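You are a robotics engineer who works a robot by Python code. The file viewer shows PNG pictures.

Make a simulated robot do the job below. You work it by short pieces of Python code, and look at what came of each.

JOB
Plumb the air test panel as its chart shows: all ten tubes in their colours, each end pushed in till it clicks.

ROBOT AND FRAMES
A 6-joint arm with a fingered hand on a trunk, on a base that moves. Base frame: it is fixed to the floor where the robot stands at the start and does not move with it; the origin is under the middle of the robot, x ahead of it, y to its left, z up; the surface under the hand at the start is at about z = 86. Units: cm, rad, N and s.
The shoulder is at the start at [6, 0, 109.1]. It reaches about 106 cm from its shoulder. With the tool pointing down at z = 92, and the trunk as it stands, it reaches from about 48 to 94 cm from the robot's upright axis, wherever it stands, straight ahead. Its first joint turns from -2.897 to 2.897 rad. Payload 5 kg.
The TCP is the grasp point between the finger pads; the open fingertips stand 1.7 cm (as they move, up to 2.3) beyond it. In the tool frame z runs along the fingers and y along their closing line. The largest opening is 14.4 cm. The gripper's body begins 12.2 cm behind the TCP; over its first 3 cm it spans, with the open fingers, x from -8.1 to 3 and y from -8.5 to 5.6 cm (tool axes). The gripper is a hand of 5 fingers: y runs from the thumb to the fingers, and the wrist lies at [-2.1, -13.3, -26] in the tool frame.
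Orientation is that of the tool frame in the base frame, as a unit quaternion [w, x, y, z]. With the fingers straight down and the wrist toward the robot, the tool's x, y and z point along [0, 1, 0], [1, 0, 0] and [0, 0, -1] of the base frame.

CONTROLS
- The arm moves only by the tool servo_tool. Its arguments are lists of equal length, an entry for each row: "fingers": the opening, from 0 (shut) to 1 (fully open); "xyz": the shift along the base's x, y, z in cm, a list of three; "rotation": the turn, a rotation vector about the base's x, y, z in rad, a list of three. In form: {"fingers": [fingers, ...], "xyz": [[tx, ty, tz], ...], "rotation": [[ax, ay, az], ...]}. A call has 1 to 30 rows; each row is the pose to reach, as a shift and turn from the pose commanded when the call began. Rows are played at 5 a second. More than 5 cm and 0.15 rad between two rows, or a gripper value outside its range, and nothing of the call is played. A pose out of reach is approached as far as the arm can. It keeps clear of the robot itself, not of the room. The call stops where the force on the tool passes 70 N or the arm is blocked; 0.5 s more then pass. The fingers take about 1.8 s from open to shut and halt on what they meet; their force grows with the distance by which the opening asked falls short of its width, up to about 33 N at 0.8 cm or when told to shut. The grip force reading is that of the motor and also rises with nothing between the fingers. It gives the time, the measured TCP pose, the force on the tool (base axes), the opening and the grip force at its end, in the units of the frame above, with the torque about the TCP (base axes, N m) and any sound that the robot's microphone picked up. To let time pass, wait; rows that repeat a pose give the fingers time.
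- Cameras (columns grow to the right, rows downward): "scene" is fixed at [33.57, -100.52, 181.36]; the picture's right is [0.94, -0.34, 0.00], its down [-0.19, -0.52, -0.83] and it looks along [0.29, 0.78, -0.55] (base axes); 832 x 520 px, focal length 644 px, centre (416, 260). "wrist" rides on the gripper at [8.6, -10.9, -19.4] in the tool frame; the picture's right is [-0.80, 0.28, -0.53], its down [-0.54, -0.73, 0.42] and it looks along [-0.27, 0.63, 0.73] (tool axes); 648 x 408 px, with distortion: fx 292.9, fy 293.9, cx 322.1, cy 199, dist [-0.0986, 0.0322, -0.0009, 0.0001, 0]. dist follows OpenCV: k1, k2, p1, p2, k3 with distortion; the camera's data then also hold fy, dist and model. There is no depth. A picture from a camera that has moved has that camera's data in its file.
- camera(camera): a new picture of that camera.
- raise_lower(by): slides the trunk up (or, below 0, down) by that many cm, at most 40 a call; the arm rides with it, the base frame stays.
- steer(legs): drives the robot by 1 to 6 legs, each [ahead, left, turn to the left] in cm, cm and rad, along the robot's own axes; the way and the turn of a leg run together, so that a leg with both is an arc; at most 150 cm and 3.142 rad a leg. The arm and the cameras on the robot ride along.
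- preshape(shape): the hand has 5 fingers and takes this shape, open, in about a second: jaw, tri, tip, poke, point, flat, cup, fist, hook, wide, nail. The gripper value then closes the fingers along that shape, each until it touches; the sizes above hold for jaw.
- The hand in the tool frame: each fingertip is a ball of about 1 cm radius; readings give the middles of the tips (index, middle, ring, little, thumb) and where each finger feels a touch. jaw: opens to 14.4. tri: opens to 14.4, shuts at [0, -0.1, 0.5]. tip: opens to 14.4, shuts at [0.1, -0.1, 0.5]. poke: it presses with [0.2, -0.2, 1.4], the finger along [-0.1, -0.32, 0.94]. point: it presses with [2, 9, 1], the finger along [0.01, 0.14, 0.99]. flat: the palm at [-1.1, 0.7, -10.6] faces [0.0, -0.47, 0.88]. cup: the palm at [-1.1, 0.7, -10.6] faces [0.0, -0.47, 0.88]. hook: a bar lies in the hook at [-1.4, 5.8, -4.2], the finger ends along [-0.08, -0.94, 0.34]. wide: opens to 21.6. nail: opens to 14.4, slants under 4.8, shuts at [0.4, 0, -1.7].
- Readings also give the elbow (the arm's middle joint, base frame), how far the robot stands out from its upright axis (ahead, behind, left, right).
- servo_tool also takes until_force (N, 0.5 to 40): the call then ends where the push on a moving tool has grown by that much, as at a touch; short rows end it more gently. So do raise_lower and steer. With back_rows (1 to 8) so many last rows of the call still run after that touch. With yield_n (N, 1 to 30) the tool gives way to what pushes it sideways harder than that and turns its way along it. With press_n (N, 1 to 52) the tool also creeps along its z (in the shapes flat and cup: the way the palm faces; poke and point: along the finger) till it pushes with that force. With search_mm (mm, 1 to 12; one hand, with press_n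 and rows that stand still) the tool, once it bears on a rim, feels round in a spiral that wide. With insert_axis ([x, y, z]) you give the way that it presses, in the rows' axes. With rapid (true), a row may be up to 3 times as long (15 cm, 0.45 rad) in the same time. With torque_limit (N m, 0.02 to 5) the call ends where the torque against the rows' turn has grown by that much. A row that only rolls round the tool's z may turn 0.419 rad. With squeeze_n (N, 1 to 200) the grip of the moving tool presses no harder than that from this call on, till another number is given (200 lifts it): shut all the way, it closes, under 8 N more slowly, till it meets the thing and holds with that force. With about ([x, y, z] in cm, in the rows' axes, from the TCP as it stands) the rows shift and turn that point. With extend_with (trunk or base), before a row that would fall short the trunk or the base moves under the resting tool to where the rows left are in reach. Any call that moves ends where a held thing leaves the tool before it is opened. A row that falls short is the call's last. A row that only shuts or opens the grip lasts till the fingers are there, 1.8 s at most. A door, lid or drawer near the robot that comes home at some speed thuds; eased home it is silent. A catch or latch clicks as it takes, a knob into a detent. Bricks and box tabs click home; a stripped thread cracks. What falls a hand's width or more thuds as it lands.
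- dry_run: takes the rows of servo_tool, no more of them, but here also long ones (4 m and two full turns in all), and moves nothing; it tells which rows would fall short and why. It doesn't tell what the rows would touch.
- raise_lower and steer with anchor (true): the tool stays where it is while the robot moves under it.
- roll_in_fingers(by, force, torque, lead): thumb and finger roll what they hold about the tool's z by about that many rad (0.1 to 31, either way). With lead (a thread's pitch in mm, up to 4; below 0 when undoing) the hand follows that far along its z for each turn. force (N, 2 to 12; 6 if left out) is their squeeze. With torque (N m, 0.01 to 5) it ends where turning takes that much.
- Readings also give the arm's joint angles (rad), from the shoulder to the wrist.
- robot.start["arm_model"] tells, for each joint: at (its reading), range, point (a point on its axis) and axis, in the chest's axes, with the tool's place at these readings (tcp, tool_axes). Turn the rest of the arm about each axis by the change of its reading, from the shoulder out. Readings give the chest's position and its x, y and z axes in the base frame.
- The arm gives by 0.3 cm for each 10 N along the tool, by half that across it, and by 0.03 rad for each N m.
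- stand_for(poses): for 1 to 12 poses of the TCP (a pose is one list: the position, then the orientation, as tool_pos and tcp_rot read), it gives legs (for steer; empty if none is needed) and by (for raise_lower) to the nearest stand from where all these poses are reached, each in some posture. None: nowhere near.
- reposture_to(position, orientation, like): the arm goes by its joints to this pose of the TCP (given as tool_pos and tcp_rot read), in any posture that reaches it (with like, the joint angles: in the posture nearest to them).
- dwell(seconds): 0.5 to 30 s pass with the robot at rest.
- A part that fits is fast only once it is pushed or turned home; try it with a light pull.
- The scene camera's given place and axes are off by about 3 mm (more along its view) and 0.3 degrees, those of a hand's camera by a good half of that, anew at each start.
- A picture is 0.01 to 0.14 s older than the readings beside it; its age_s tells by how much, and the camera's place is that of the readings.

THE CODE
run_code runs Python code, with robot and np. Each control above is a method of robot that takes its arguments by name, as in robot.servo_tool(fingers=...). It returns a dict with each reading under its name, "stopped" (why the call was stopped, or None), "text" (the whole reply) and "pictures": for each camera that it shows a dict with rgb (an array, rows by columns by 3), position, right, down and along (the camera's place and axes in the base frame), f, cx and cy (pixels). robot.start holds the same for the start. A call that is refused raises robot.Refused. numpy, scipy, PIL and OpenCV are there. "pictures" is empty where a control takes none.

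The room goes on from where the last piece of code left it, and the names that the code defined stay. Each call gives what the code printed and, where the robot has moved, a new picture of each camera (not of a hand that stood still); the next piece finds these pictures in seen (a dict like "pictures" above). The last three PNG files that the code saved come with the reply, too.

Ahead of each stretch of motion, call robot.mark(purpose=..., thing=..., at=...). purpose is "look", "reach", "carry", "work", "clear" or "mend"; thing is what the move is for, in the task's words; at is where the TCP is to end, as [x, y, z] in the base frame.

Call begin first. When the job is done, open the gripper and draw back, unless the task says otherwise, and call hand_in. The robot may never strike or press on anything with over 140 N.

Request:
begin()

```text
The code runs in /workdir/runs/start0.
time_s: 0.0
tool_pos: [53.67, 4.6, 124.19]
tcp_rot: [0.0, 0.707, 0.707, -0.001]
ft_force: [-0.3, 0.3, -1.0]
wrist_torque: [0.01, 0.03, -0.02]
width: 14.37
grip_force: 0.0
shape: jaw
fingertips: [[0.89, 8.16, 0.5], [-1.64, 8.18, 0.61], [-3.89, 8.24, 0.0], [-6.06, 8.02, -2.61], [-0.03, -8.19, 0.3]]
joint angles: [-0.07, -0.291, 0.0, 1.808, -0.365, 1.15, -0.229]
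elbow: [-0.16, -0.67, 143.96]
trunk travel left (down, up): [-50.0, 9.0]
robot x, y, heading: [0.15, 0.15, -0.001]
stands out: [64.4, 31.9, 31.9, 31.9]
chest position: [0.03, 0.06, 109.13]
chest axes: [[1.0, 0.0, -0.0004], [0.0, 1.0, -0.0005], [0.0004, 0.0005, 1.0]]
at 0 s; pictures: scene, wrist
```

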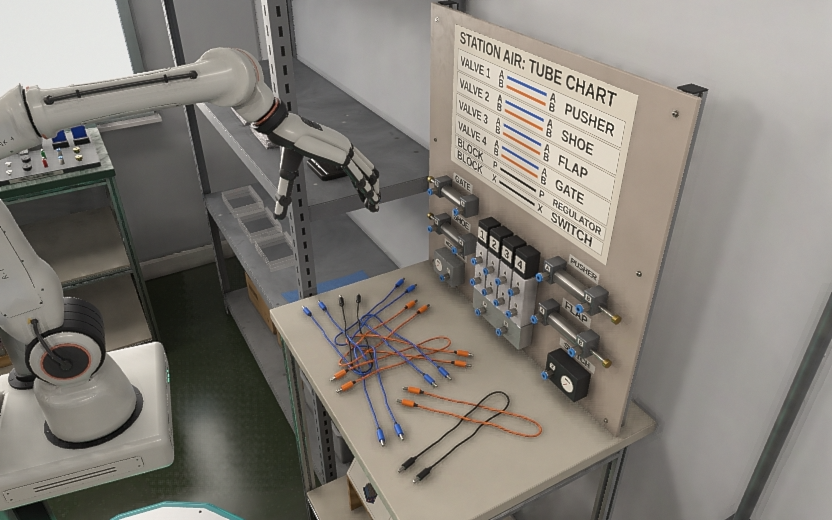

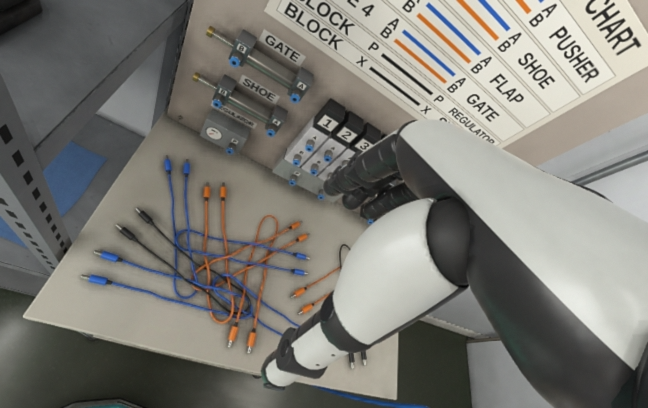

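```python
import cv2, json
from PIL import Image
print(robot.start.keys())
for k,v in robot.start.items():
    if k not in('pictures',): print(k, v)
for c,p in robot.start['pictures'].items():
    print(c,{k:v for k,v in p.items() if k!='rgb'})
sc=robot.start['pictures']['scene']['rgb']; wr=robot.start['pictures']['wrist']['rgb']
def crop(im,x0,y0,x1,y1,s,name):
    c=cv2.resize(im[y0:y1,x0:x1],None,fx=s,fy=s,interpolation=cv2.INTER_CUBIC)
    Image.fromarray(c).save(name)
crop(sc,410,150,650,430,5,'a.png')
crop(sc,280,260,560,500,5,'b.png')
crop(wr,60,0,420,400,3,'c.png')
```

```text
dict_keys(['stopped', 'text', 'time_s', 'tool_pos', 'tcp_rot', 'ft_force', 'wrist_torque', 'width', 'grip_force', 'shape', 'fingertips', 'joint angles', 'elbow', 'trunk travel left (down, up)', 'robot x, y, heading', 'stands out', 'chest position', 'chest axes', 'pictures', 'arm_model'])
stopped None
text time_s: 0.0
tool_pos: [53.67, 4.6, 124.19]
tcp_rot: [0.0, 0.707, 0.707, -0.001]
ft_force: [-0.3, 0.3, -1.0]
wrist_torque: [0.01, 0.03, -0.02]
width: 14.37
grip_force: 0.0
shape: jaw
fingertips: [[0.89, 8.16, 0.5], [-1.64, 8.18, 0.61], [-3.89, 8.24, 0.0], [-6.06, 8.02, -2.61], [-0.03, -8.19, 0.3]]
joint angles: [-0.07, -0.291, 0.0, 1.808, -0.365, 1.15, -0.229]
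elbow: [-0.16, -0.67, 143.96]
trunk travel left (down, up): [-50.0, 9.0]
robot x, y, heading: [0.15, 0.15, -0.001]
stands out: [64.4, 31.9, 31.9, 31.9]
chest position: [0.03, 0.06, 109.13]
chest axes: [[1.0, 0.0, -0.0004], [0.0, 1.0, -0.0005], [0.0004, 0.0005, 1.0]]
time_s 0.0
tool_pos [53.67, 4.6, 124.19]
tcp_rot [0.0, 0.707, 0.707, -0.001]
ft_force [-0.3, 0.3, -1.0]
wrist_torque [0.01, 0.03, -0.02]
width 14.37
grip_force 0.0
shape jaw
fingertips [[0.89, 8.16, 0.5], [-1.64, 8.18, 0.61], [-3.89, 8.24, 0.0], [-6.06, 8.02, -2.61], [-0.03, -8.19, 0.3]]
joint angles [-0.07, -0.291, 0.0, 1.808, -0.365, 1.15, -0.229]
elbow [-0.16, -0.67, 143.96]
trunk travel left (down, up) [-50.0, 9.0]
robot x, y, heading [0.15, 0.15, -0.001]
stands out [64.4, 31.9, 31.9, 31.9]
chest position [0.03, 0.06, 109.13]
chest axes [[1.0, 0.0, -0.0004], [0.0, 1.0, -0.0005], [0.0004, 0.0005, 1.0]]
arm_model {'at': [-0.07034, -0.29077, 0.0, 1.80764, -0.36442, 1.14982, -0.22846], 'range': [[-2.86234, 2.86234], [-1.46608, 2.05949], [0.0, 0.0], [0.03491, 2.56563], [-2.86234, 2.86234], [-2.86234, 2.86234], [-3.00197, 3.00197]], 'point': [[5.96, -0.04, -17.14], [5.96, -0.05, 0.03], [2.92, -0.27, 10.19], [-0.43, -0.52, 35.03], [12.43, 0.39, 39.66], [40.22, 2.34, 41.17], [44.44, 2.35, 35.58]], 'axis': [[0.0004, 0.0005, -1.0], [-0.0702, 0.9975, 0.0004], [0.0, 0.0, 0.0], [-0.0702, 0.9975, 0.0004], [0.9961, 0.0701, 0.0543], [0.4581, 0.8434, -0.2806], [0.6023, 0.0003, -0.7983]], 'slides': [False, False, False, False, False, False, False], 'tcp': [53.57, 4.48, 15.16], 'tool_axes': [[0.0003, 1.0, 0.0006], [1.0, -0.0003, 0.0006], [0.0006, 0.0006, -1.0]]}
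scene {'position': array([  33.57, -100.52,  181.36]), 'right': array([ 0.9389, -0.3443,  0.    ]), 'down': array([-0.1907, -0.5201, -0.8326]), 'along': array([ 0.2866,  0.7817, -0.5539]), 'f': 644.5, 'cx': 416.0, 'cy': 260.0, 'age_s': 0.034}
wrist {'position': array([ 42.98,  13.28, 143.59]), 'right': array([ 0.284 , -0.7967,  0.5335]), 'down': array([-0.7261, -0.5421, -0.423 ]), 'along': array([ 0.6262, -0.2674, -0.7325]), 'f': 292.9, 'cx': 322.1, 'cy': 199.0, 'fy': 293.9, 'dist': array([-0.0986,  0.0322, -0.0009,  0.0001,  0.    ]), 'model': 'radial', 'age_s': 0.021}
at 0 s; pictures: a.png, b.png, c.png
```

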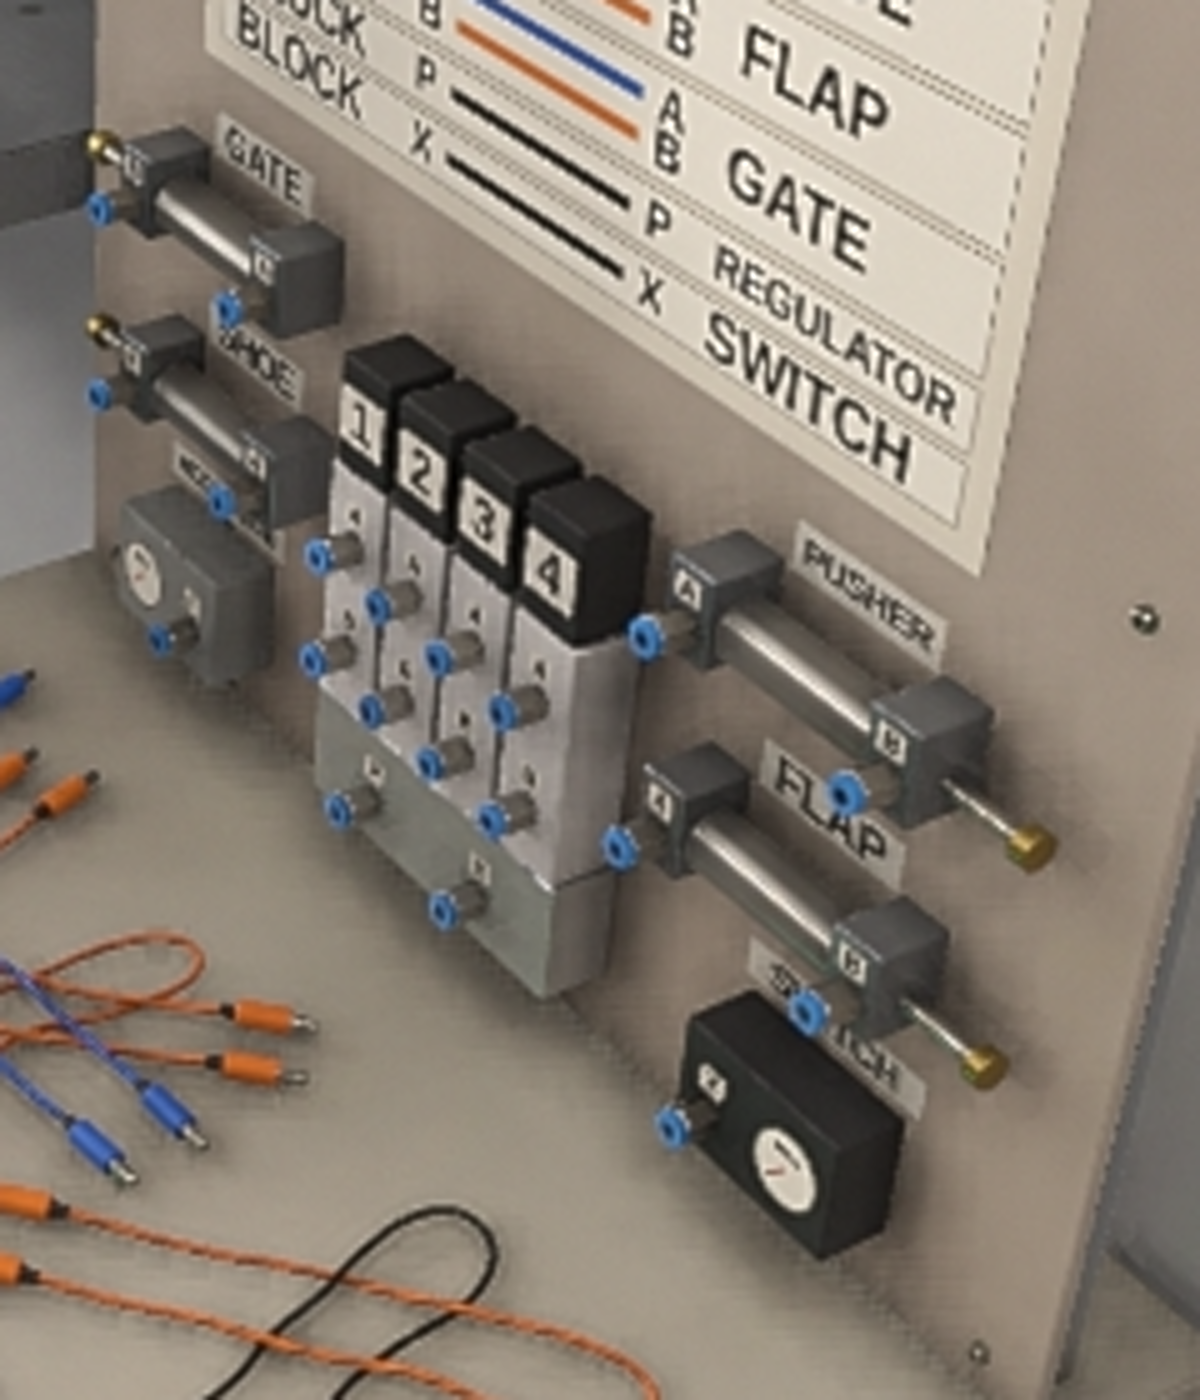

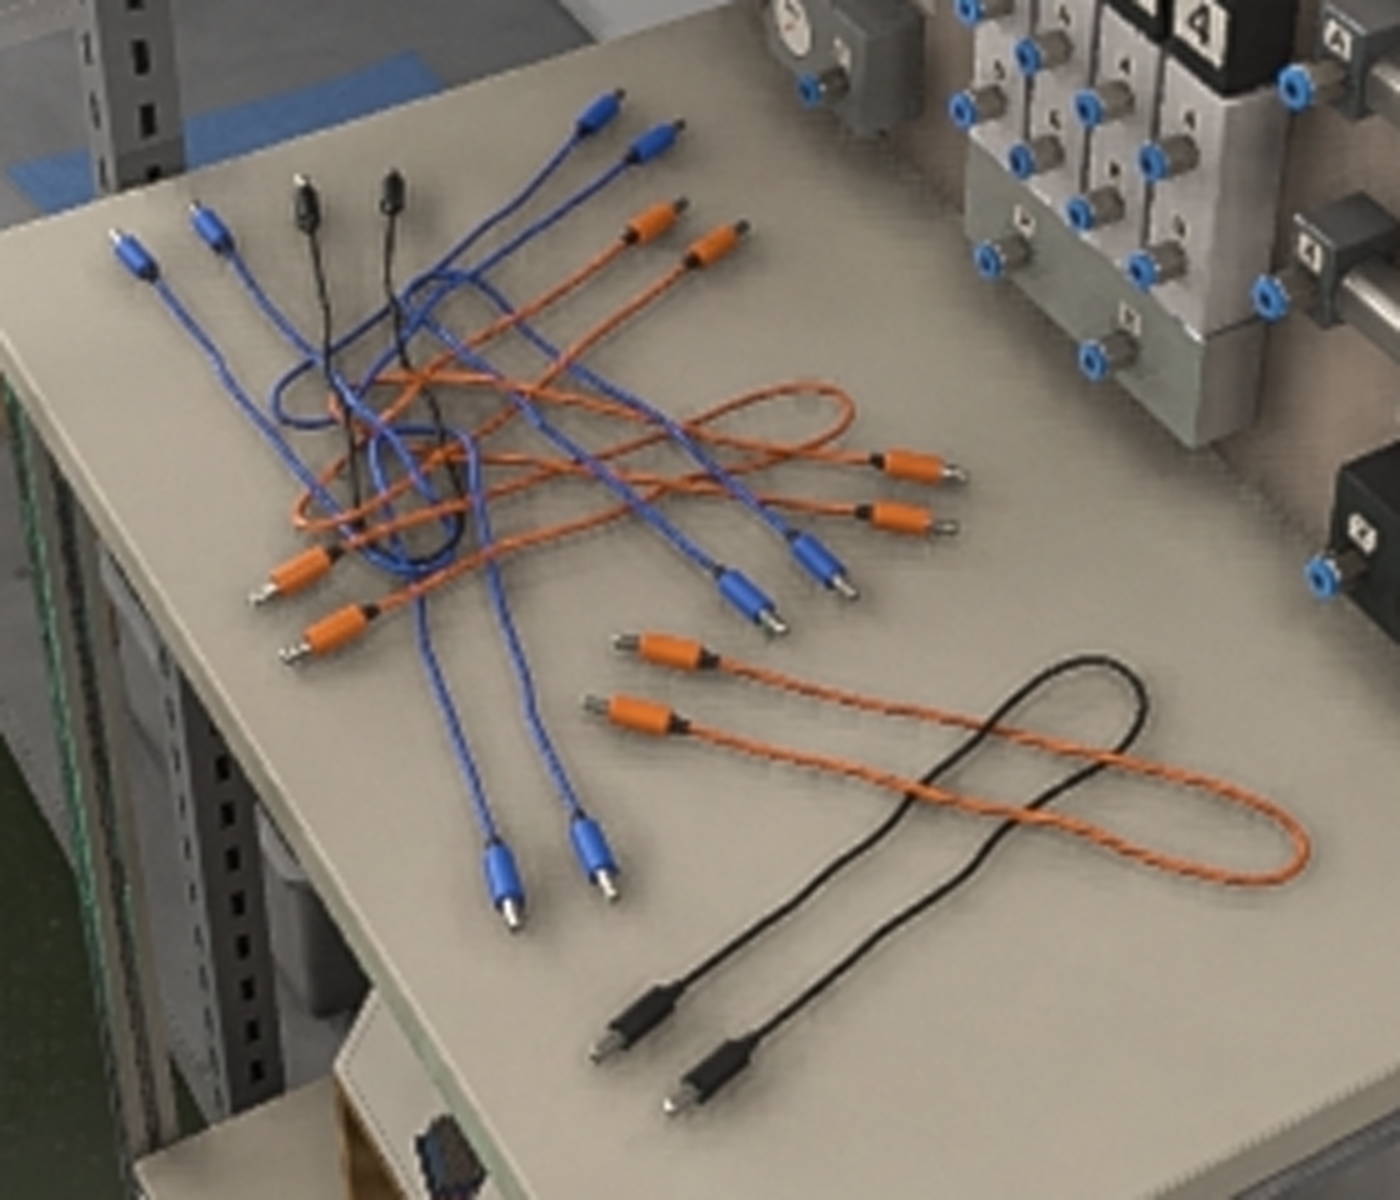

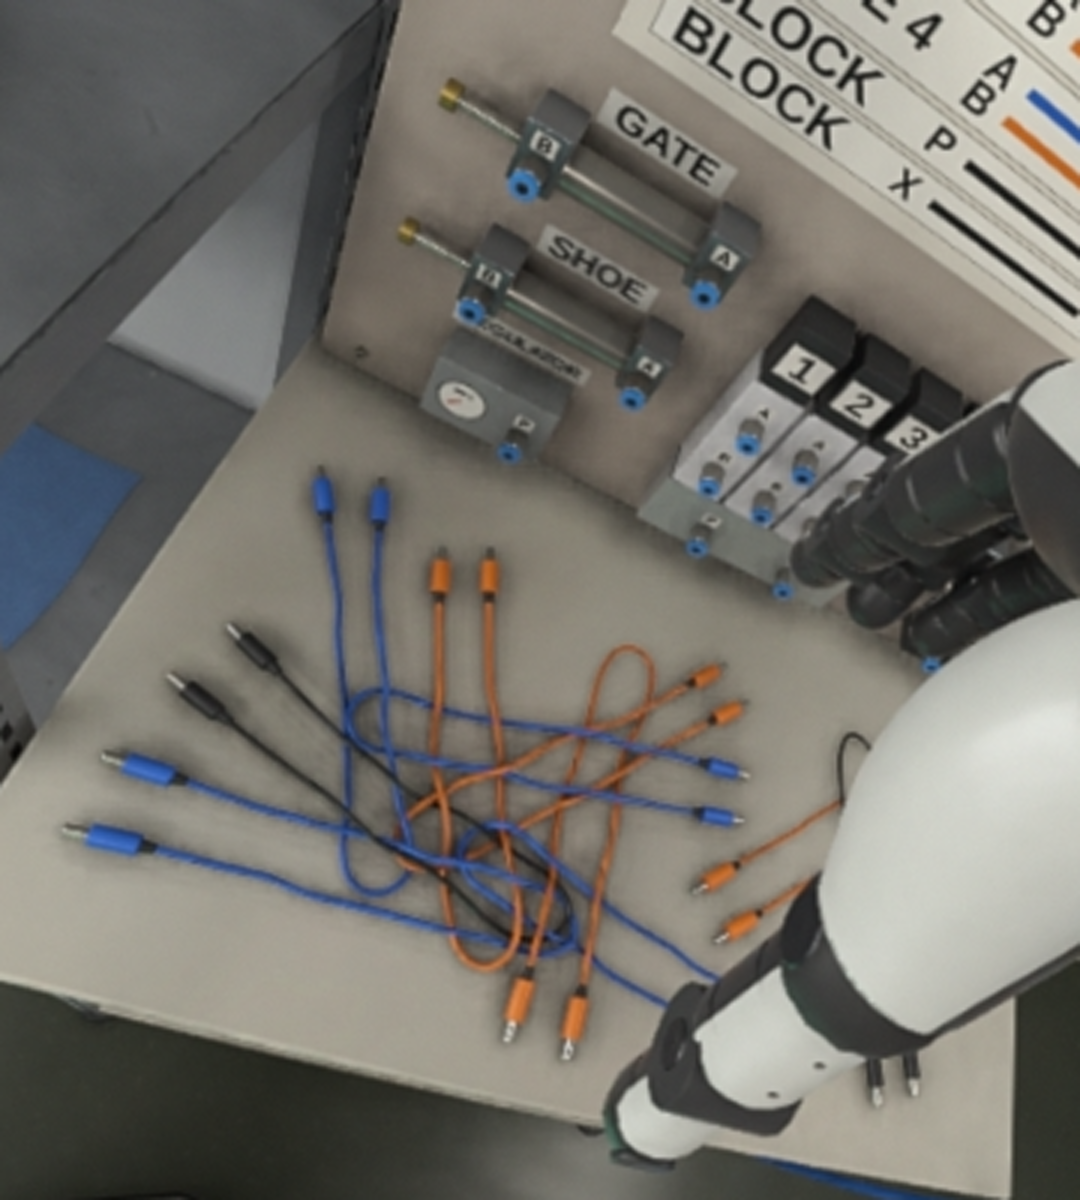

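```python
from scipy.spatial.transform import Rotation as Ro
from scipy.optimize import least_squares
S0=robot.start['pictures']['scene']; W0=robot.start['pictures']['wrist']
def Kd(p):
    K=np.array([[p['f'],0,p['cx']],[0,p.get('fy',p['f']),p['cy']],[0,0,1.]])
    return K,np.array(p.get('dist',np.zeros(5)),float)
def Rc(p):
    M=np.stack([p['right'],p['down'],p['along']],1).astype(float)
    u,s,vt=np.linalg.svd(M); return u@vt
def ray(p,uv):
    K,d=Kd(p)
    n=cv2.undistortPointsIter(np.array(uv,float).reshape(1,1,2),K,d,None,None,(3,50,1e-9)).ravel()
    v=Rc(p)@np.array([n[0],n[1],1]); return np.array(p['position'],float),v/np.linalg.norm(v)
def proj(p,X):
    K,d=Kd(p); X=np.array(X,float).reshape(-1,3)
    Xc=(X-p['position'])@Rc(p)
    uv,_=cv2.projectPoints(Xc,np.zeros(3),np.zeros(3),K,d); uv=uv.reshape(-1,2)
    return uv[0] if len(uv)==1 else uv
def tri(*obs):
    A=np.zeros((3,3));b=np.zeros(3);rs=[ray(p,uv) for p,uv in obs]
    for o,v in rs:
        M=np.eye(3)-np.outer(v,v);A+=M;b+=M@o
    X=np.linalg.solve(A,b)
    return X,[round(float(np.linalg.norm(np.cross(X-o,v))),2) for o,v in rs]
def onz(p,uv,z):
    o,v=ray(p,uv); return o+v*(z-o[2])/v[2]
np.set_printoptions(precision=2,suppress=True,linewidth=150)
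sa=lambda x,y:(410+(x+.5)/5-.5,150+(y+.5)/5-.5)
sb=lambda x,y:(280+(x+.5)/5-.5,260+(y+.5)/5-.5)
wc=lambda x,y:(60+(x+.5)/3-.5,0+(y+.5)/3-.5)
P={'gateB':((98,209),(523,187)),'gateA':((227,310),(704,295)),'shoeB':((97,395),(469,312)),'shoeA':((220,501),(631,398)),'reg':((160,640),(509,452)),
'1A':((317,556),(747,443)),'1B':((312,660),(709,485)),'2A':((377,606),(802,474)),'2B':((371,711),(762,515)),'P':((338,811),(696,547)),'X':((442,911),(782,590)),'sw':((671,1130),(931,664))}
for k,(a,b) in P.items(): print(k,*tri((S0,sa(*a)),(W0,wc(*b))))
Q={'b1':((598,113),(322,497)),'b2':((655,143),(380,503)),'o1':((655,221),(440,577)),'o2':((715,246),(489,577)),'k1':((392,193),(254,650)),'k2':((306,207),(200,698)),'b3':((210,226),(148,769)),'b4':((134,257),(114,840)),'o3':((300,571),(519,998)),'o4':((335,630),(574,1017)),'o5':((912,466),(706,676)),'o6':((900,518),(727,713)),'b5':((818,561),(721,768)),'b6':((745,595),(717,816)),'o7':((670,651),(720,878)),'o8':((640,713),(740,926))}
for k,(a,b) in Q.items(): print(k,*tri((S0,sb(*a)),(W0,wc(*b))))
crop(sc,440,10,660,280,5,'a.png')
```

```text
gateB [ 82.68  23.95 111.96] [0.41, 0.41]
gateA [ 84.58  13.07 111.97] [0.42, 0.42]
shoeB [ 82.86  24.14 101.69] [0.38, 0.38]
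shoeA [ 84.69  13.17 101.85] [0.42, 0.42]
reg [84.05 18.19 90.85] [0.42, 0.42]
1A [ 85.92   5.32 103.47] [0.43, 0.43]
1B [86.01  5.29 97.91] [0.48, 0.48]
2A [ 86.73   0.94 103.44] [0.41, 0.41]
2B [86.75  0.81 97.9 ] [0.38, 0.38]
P [86.47  2.73 91.01] [0.39, 0.39]
X [87.8  -5.2  91.01] [0.4, 0.4]
sw [ 90.35 -20.64  91.11] [0.43, 0.43]
b1 [75.96 26.98 85.4 ] [0.27, 0.27]
b2 [77.99 23.73 85.32] [0.4, 0.4]
o1 [75.57 17.31 85.49] [0.24, 0.24]
o2 [77.67 14.48 85.5 ] [0.29, 0.29]
k1 [64.15 23.89 85.45] [0.23, 0.23]
k2 [59.99 24.59 85.18] [0.27, 0.27]
b3 [55.07 24.24 85.51] [0.21, 0.21]
b4 [51.1  23.29 85.35] [0.19, 0.19]
o3 [53.12 -0.91 85.85] [0.24, 0.24]
o4 [53.58 -4.7  85.73] [0.2, 0.2]
o5 [80.18 -3.69 85.97] [0.39, 0.39]
o6 [78.36 -6.53 85.9 ] [0.36, 0.36]
b5 [73.99 -7.77 85.84] [0.3, 0.3]
b6 [70.27 -8.8  86.01] [0.29, 0.29]
o7 [ 66.2  -10.75  85.96] [0.26, 0.26]
o8 [ 63.85 -13.54  85.88] [0.2, 0.2]
at 0 s; pictures: a.png
```

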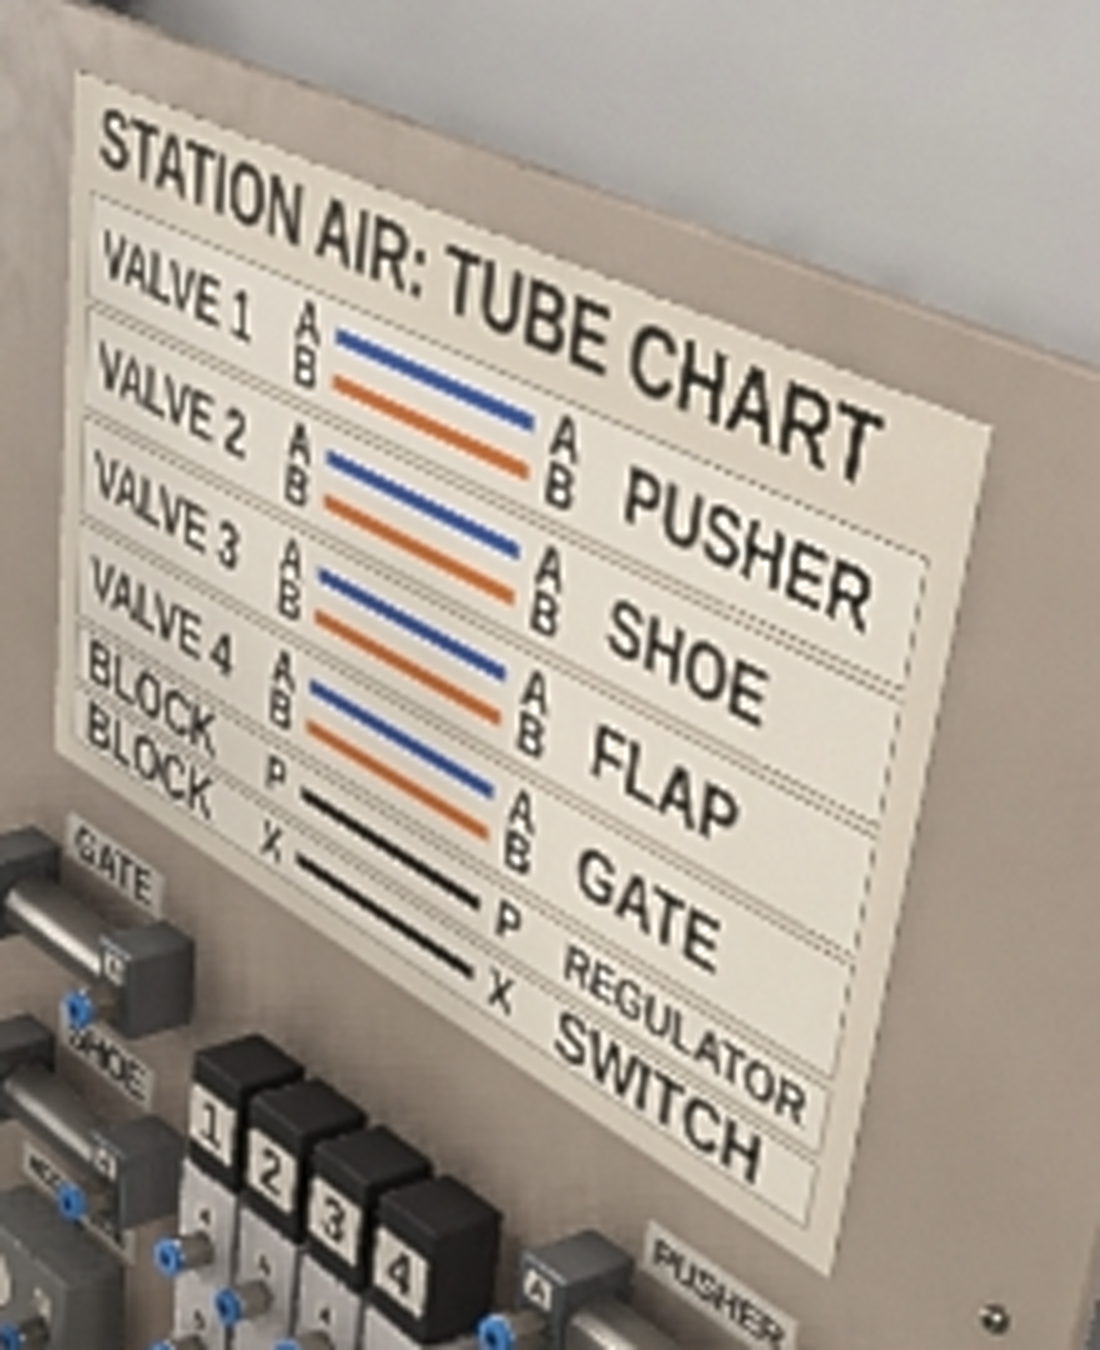

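```python
def crop(im,x0,y0,x1,y1,s,name):
    c=cv2.resize(im[y0:y1,x0:x1],None,fx=s,fy=s,interpolation=cv2.INTER_LANCZOS4)
    Image.fromarray(c).save(name)
crop(sc,325,300,460,390,11,'a.png')
crop(wr,160,205,300,335,10,'b.png')
crop(sc,230,80,400,230,7,'c.png')
```

```text
at 0 s; pictures: a.png, b.png, c.png
```

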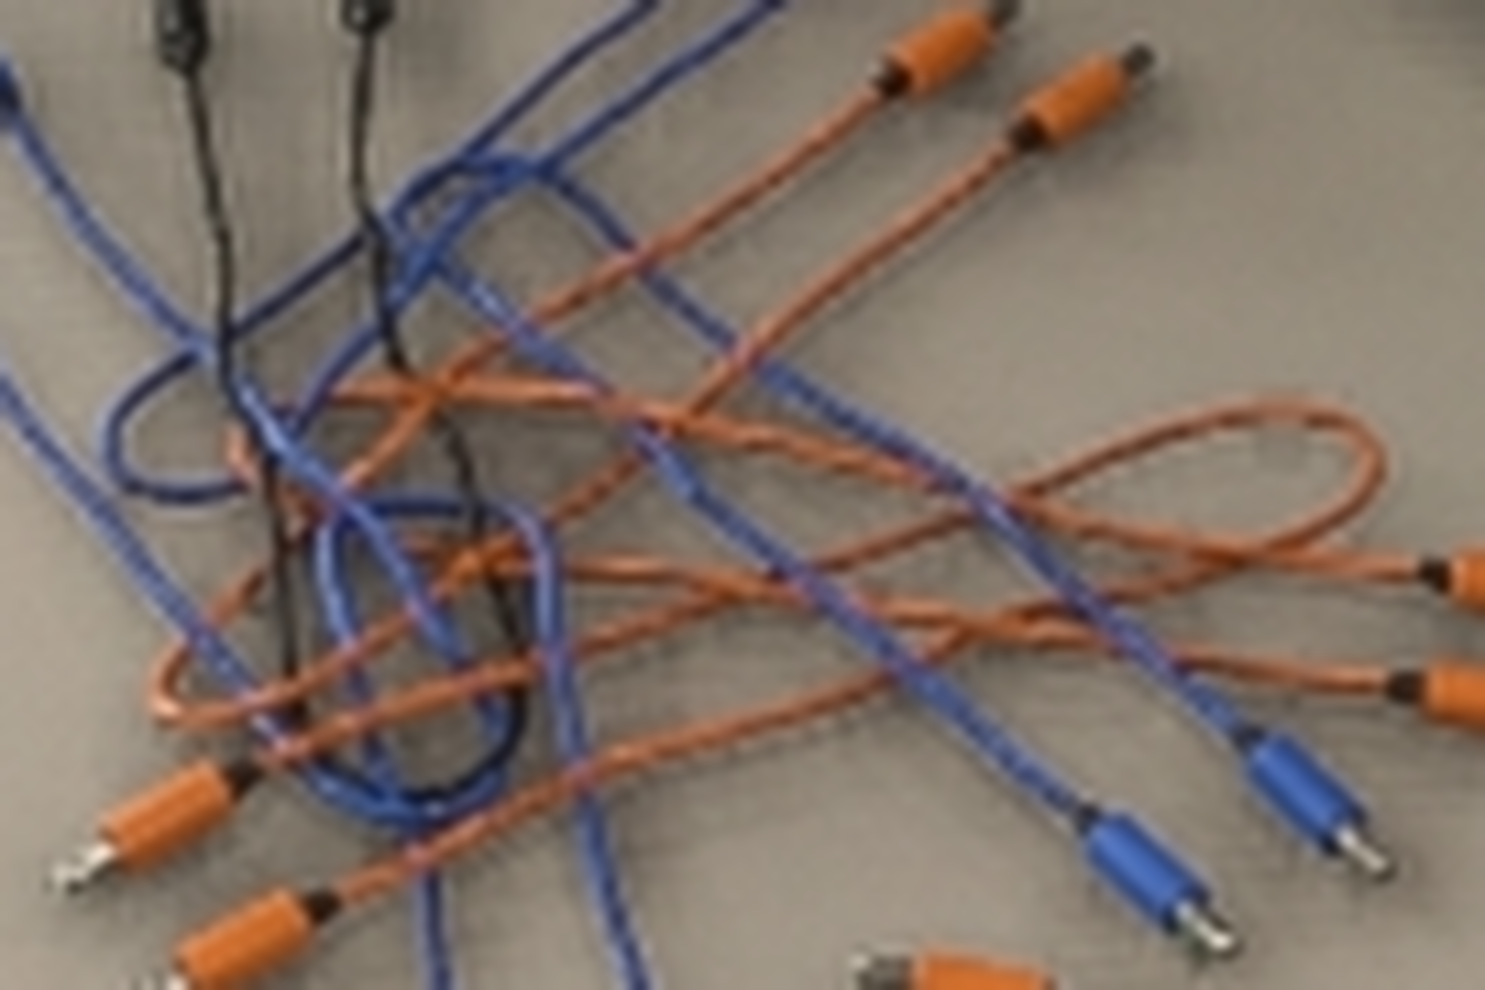

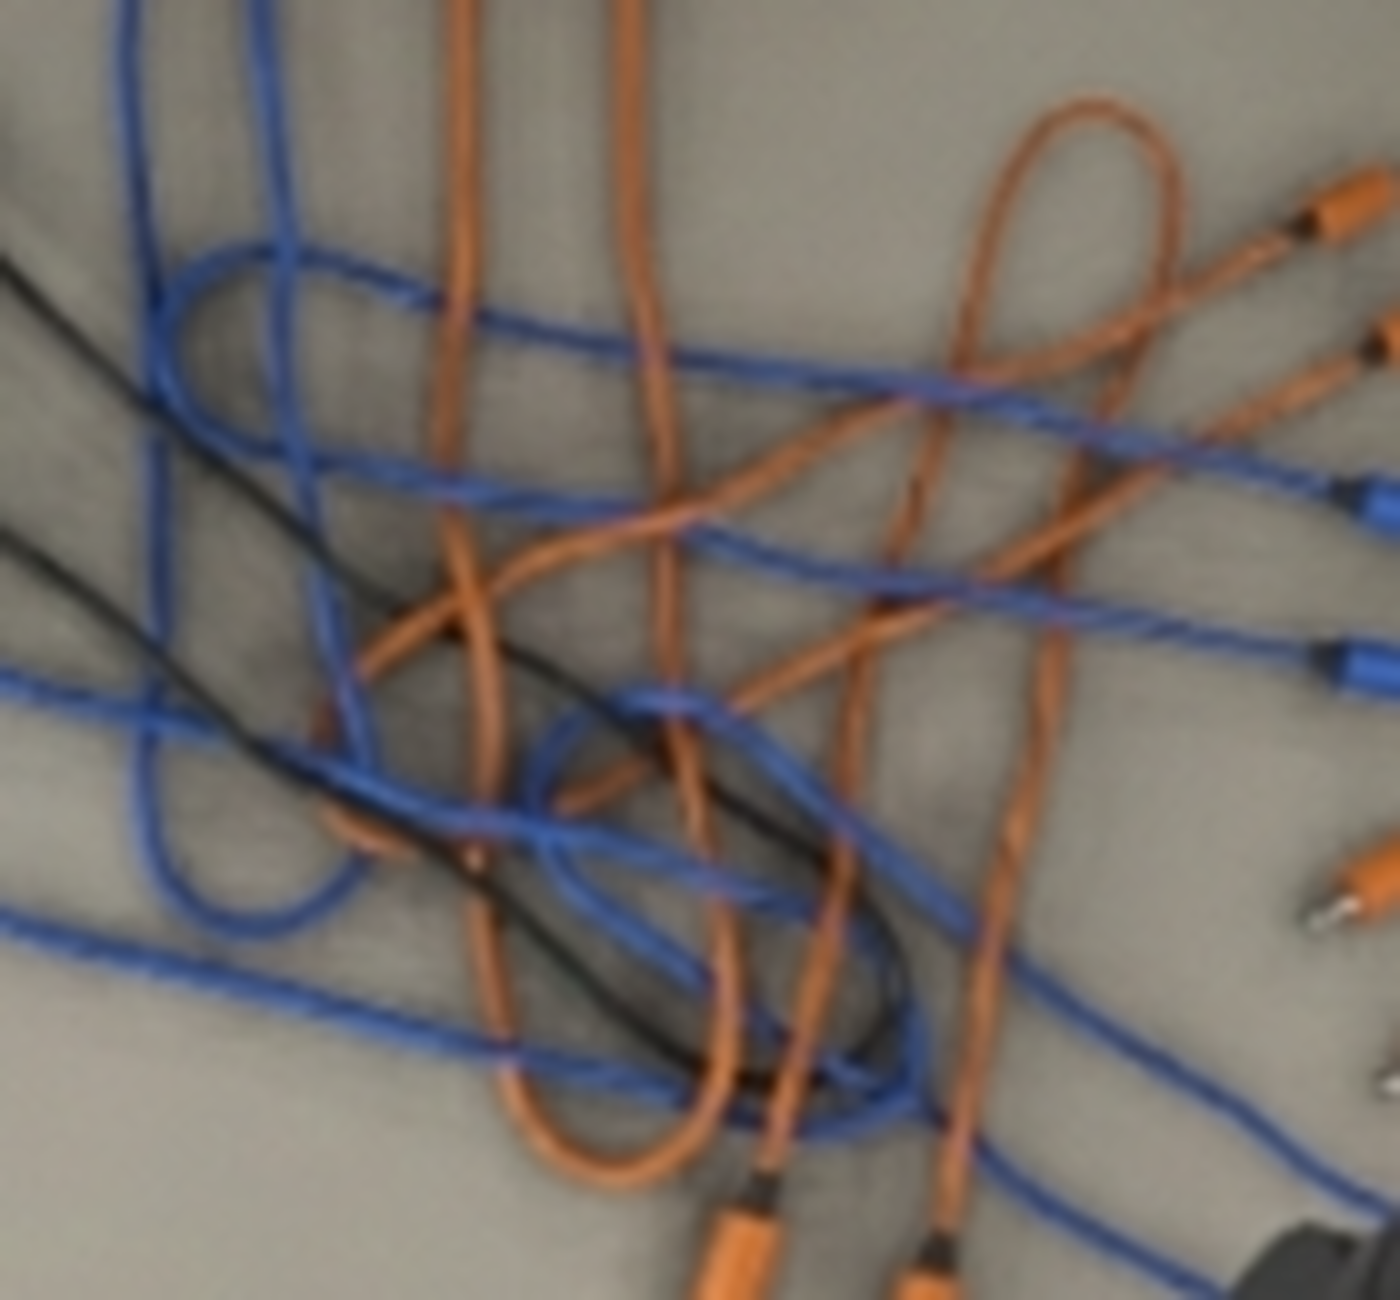

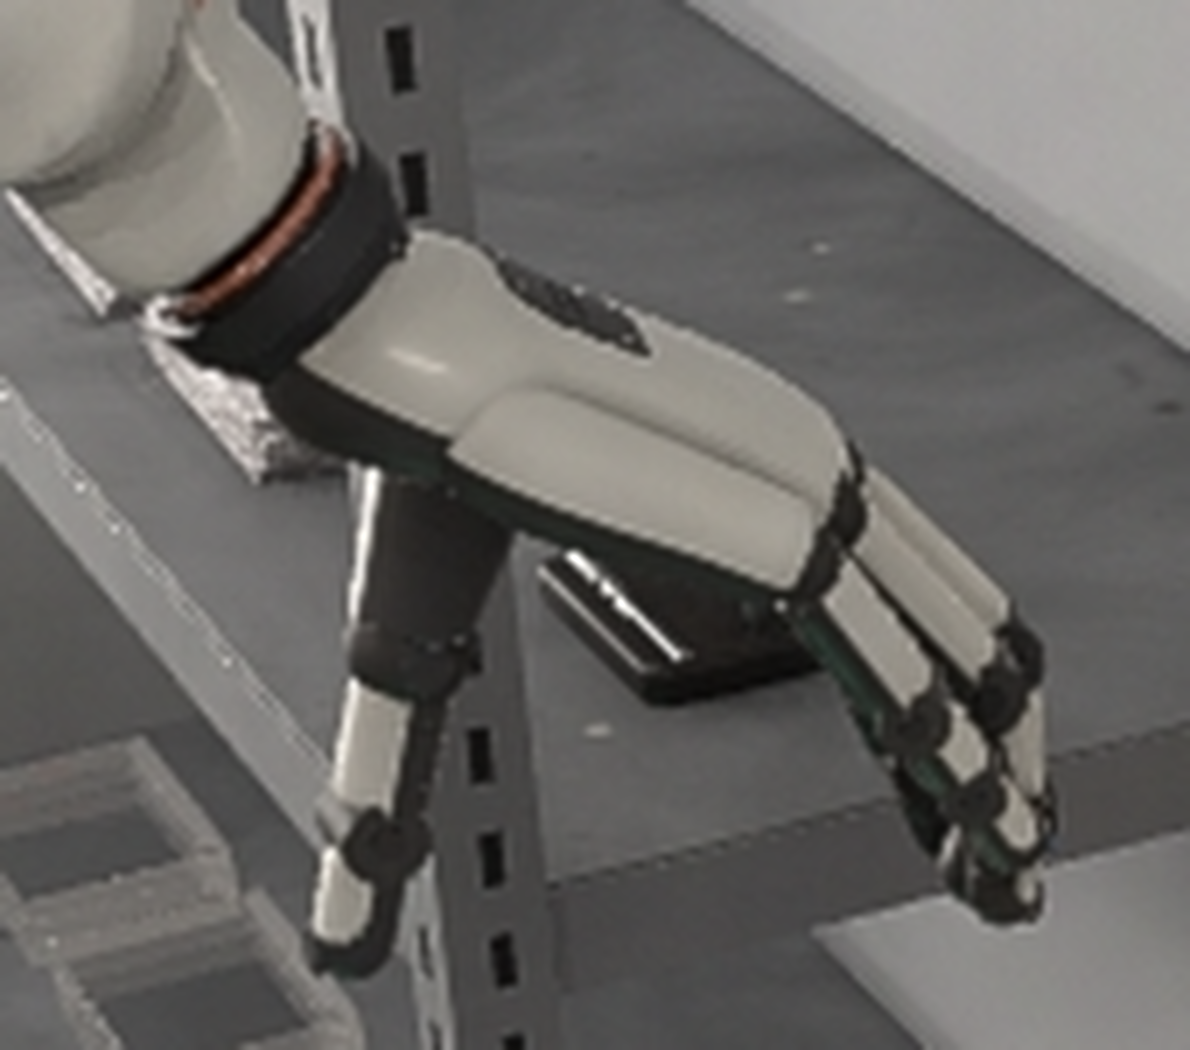

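```python
AM=robot.start['arm_model']
AT=np.array(AM['at']);RG=np.array(AM['range']);PT=np.array(AM['point']);AX=np.array(AM['axis'])
JI=[0,1,3,4,5,6]
T0R=np.array(AM['tool_axes']).T; u_,s_,vt_=np.linalg.svd(T0R);T0R=u_@vt_; T0p=np.array(AM['tcp'])
def rodr(a,t):
    a=a/np.linalg.norm(a);K=np.array([[0,-a[2],a[1]],[a[2],0,-a[0]],[-a[1],a[0],0]])
    return np.eye(3)+np.sin(t)*K+(1-np.cos(t))*K@K
def fk_c(q):
    R=np.eye(3);t=np.zeros(3);pts=[];axs=[]
    for j in JI:
        pts.append(R@PT[j]+t);axs.append(R@AX[j])
        Rj=rodr(AX[j],q[j]-AT[j]); t=t+R@(PT[j]-Rj@PT[j]); R=R@Rj
    return R@T0p+t,R@T0R,np.array(pts),np.array(axs)
def q2R(q): return Ro.from_quat([q[1],q[2],q[3],q[0]]).as_matrix()
def R2q(R):
    x=Ro.from_matrix(R).as_quat(); return [float(x[3]),float(x[0]),float(x[1]),float(x[2])]
ST={'r':robot.start}
def chest(r=None):
    r=r or ST['r']; return np.array(r['chest position']),np.array(r['chest axes']).T
def fk(q,ch=None):
    c,C=ch or chest(); p,R,pts,axs=fk_c(q); return c+C@p,C@R,c+pts@C.T,axs@C.T
def ik(p,R,q0,ch=None,it=60):
    q=np.array(q0,float)
    for i in range(it):
        pp,RR,pts,axs=fk(q,ch)
        e=np.r_[(p-pp)/30,Ro.from_matrix(R@RR.T).as_rotvec()]
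        if np.linalg.norm(e)<1e-4: break
        J=np.vstack([np.cross(axs,pp-pts).T/30,axs.T])
        dq=J.T@np.linalg.solve(J@J.T+1e-4*np.eye(6),e)
        m=np.abs(dq).max()
        if m>0.4: dq*=0.4/m
        q[JI]+=dq
    return q,np.linalg.norm(e)
print(fk(robot.start['joint angles'])[:2])
robot.mark(purpose='reach',thing='black tube end',at=[58,-28,88])
r=robot.preshape(shape='tip'); ST['r']=r; print(r['text'])
```

```text
(array([ 53.59,   4.51, 124.25]), array([[ 0.,  1., -0.],
       [ 1., -0., -0.],
       [-0., -0., -1.]]))
time_s: 0.9
tool_pos: [53.67, 4.56, 124.16]
tcp_rot: [0.001, 0.708, 0.706, -0.001]
ft_force: [0.4, -0.6, 0.3]
wrist_torque: [-0.04, 0.02, -0.02]
width: 14.01
grip_force: 0.1
shape: tip
fingertips: [[0.15, 7.58, 0.62], [-1.23, -0.5, -6.01], [-3.73, -0.96, -7.58], [-5.21, -1.26, -8.17], [-0.03, -8.19, 0.3]]
joint angles: [-0.07, -0.291, 0.0, 1.808, -0.367, 1.15, -0.227]
elbow: [-0.16, -0.67, 143.96]
trunk travel left (down, up): [-50.0, 9.0]
robot x, y, heading: [0.15, 0.15, -0.001]
stands out: [62.6, 31.9, 31.9, 31.9]
chest position: [0.03, 0.06, 109.13]
chest axes: [[1.0, 0.0, -0.0003], [0.0, 1.0, -0.0005], [0.0003, 0.0005, 1.0]]
at 1 s; pictures: scene, wrist
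```

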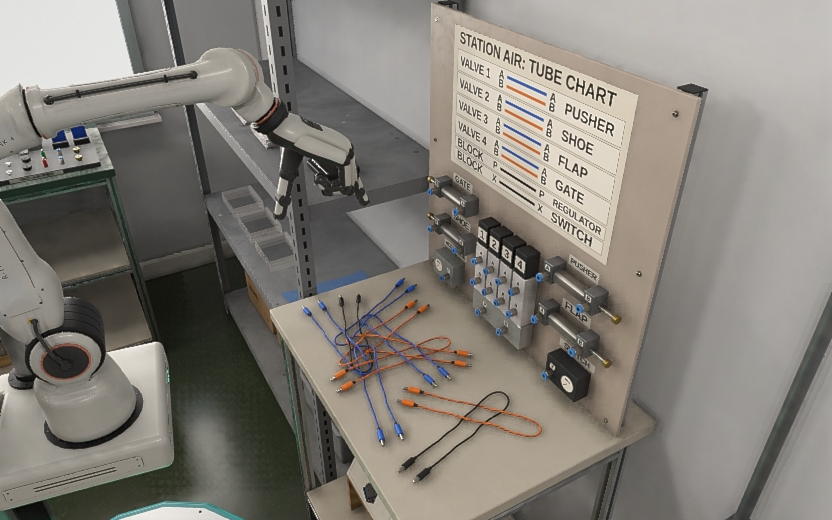

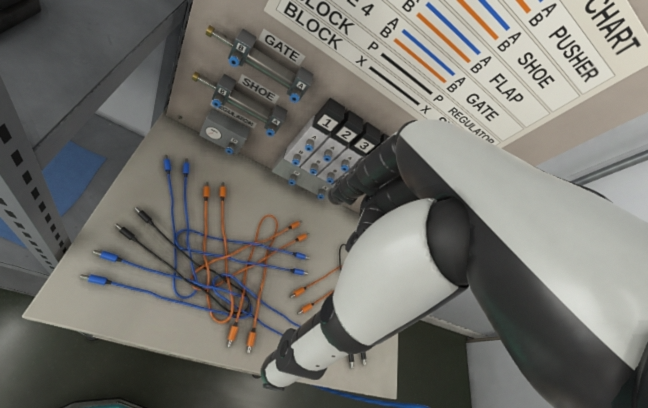

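```python
from PIL import ImageDraw
S1=seen['scene'];W1=seen['wrist']
def Tool(r=None):
    r=r or ST['r']; return np.array(r['tool_pos'],float),q2R(r['tcp_rot'])
def view(p,box,s,name,pts=None,grid=0,lines=None):
    x0,y0,x1,y1=[int(round(b)) for b in box]; im=p['rgb']; H,Wd=im.shape[:2]
    x0=max(0,x0);y0=max(0,y0);x1=min(Wd,x1);y1=min(H,y1)
    c=Image.fromarray(cv2.resize(im[y0:y1,x0:x1],None,fx=s,fy=s,interpolation=cv2.INTER_CUBIC))
    d=ImageDraw.Draw(c); f=lambda u,v:((u-x0+.5)*s-.5,(v-y0+.5)*s-.5)
    if grid:
        for x in range(-(-x0//grid)*grid,x1,grid):
            X=f(x,0)[0]; d.line([X,0,X,8],fill=(255,255,0)); d.text((X+2,8),str(x),fill=(255,255,0))
        for y in range(-(-y0//grid)*grid,y1,grid):
            Y=f(0,y)[1]; d.line([0,Y,8,Y],fill=(255,255,0)); d.text((10,Y-5),str(y),fill=(255,255,0))
    for k,uv in (pts or {}).items():
        X,Y=f(*uv); d.ellipse([X-2,Y-2,X+2,Y+2],fill=(255,0,0)); d.text((X+5,Y+3),str(k),fill=(0,255,0))
    for L in (lines or []):
        d.line([f(*uv) for uv in L],fill=(0,255,0),width=1)
    if name: c.save(name)
    return c
p,R=Tool()
pts={i:proj(S1,p+R@np.array(t)) for i,t in enumerate(r['fingertips'])}
view(S1,(260,110,390,230),9,'a.png',pts,10)
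pts={i:proj(W1,p+R@np.array(t)) for i,t in enumerate(r['fingertips'])}
pts['tcp']=proj(W1,p);pts['tip']=proj(W1,p+R@np.array([2,0,2.2]))
view(W1,(240,100,480,400),4,'b.png',pts,20)
for k,uv in {'k3':sb(645,1013),'k4':sb(715,1070),'b7':sb(503,876),'b8':sb(592,848),'tabFL':(270,309),'tabFR':(399,519),'tabBR':(656,421),'panR':(618,436),'panL':(430,260)}.items(): print(k,onz(S1,uv,85.6))
```

```text
k3 [ 58.95 -27.39  85.6 ]
k4 [ 60.46 -30.61  85.6 ]
b7 [ 56.01 -19.49  85.6 ]
b8 [ 59.64 -19.35  85.6 ]
tabFL [42.79 26.72 85.6 ]
tabFR [ 53.53 -37.82  85.6 ]
tabBR [107.55 -34.71  85.6 ]
panR [ 98.39 -35.34  85.6 ]
panL [86.65 33.32 85.6 ]
at 1 s; pictures: a.png, b.png
```

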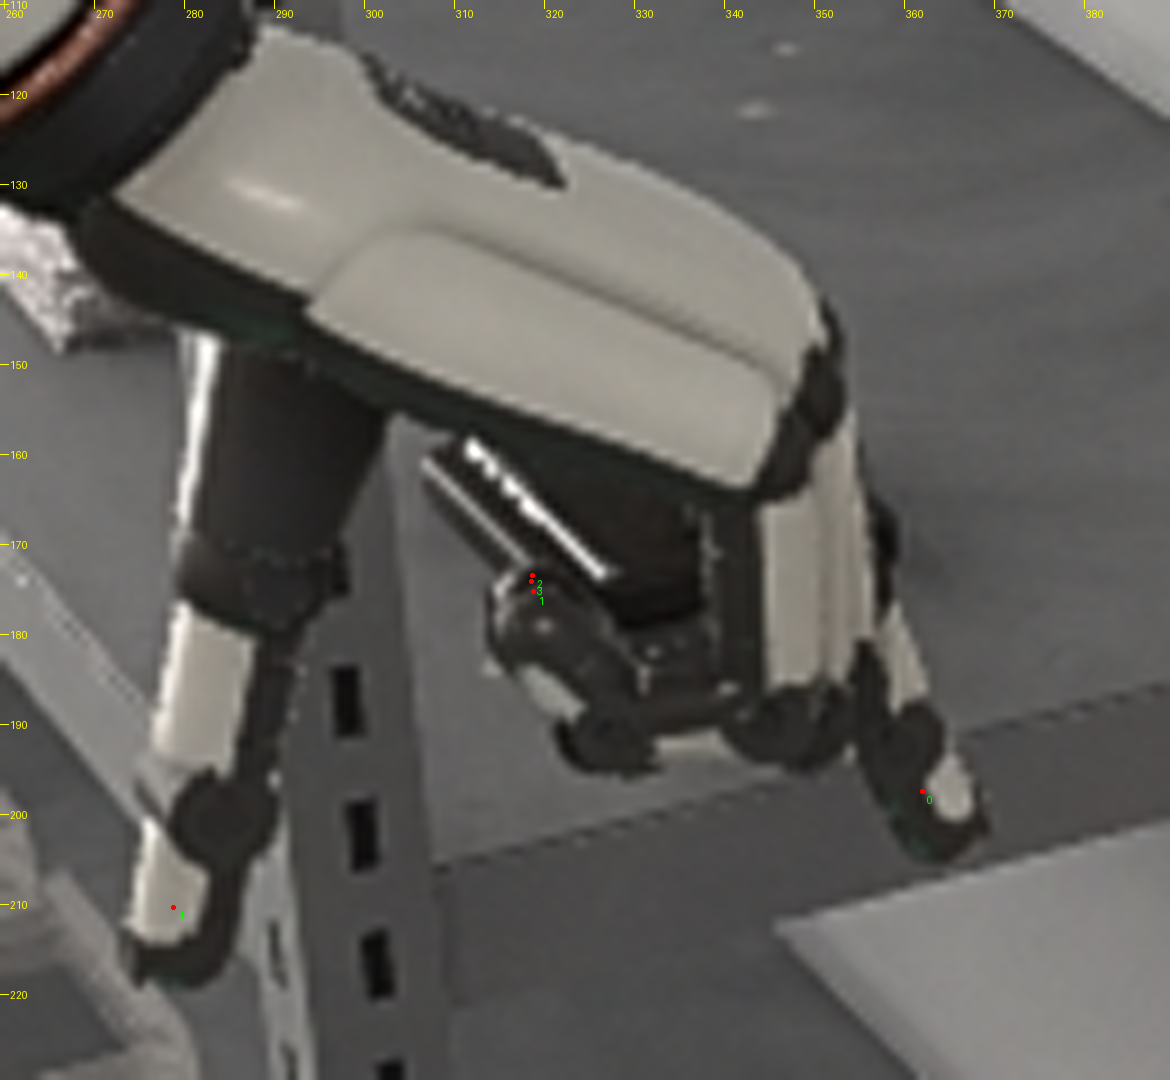

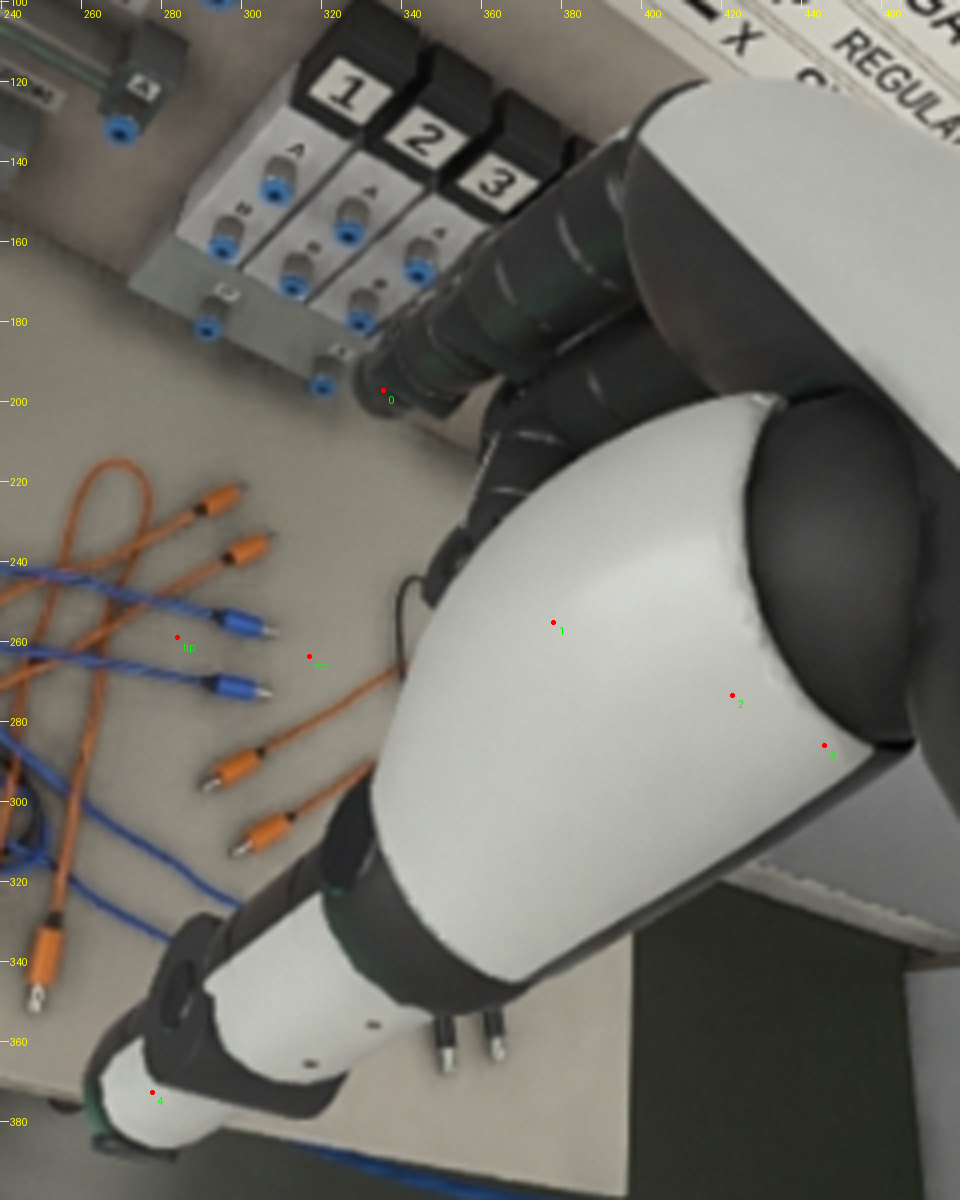

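```python
view(S1,(180,0,470,330),4,'a.png',None,20)
view(W1,(0,0,220,408),3,'b.png',None,20)
view(S1,(0,20,300,520),2,'c.png',None,20)
```

```text
at 1 s; pictures: a.png, b.png, c.png
```

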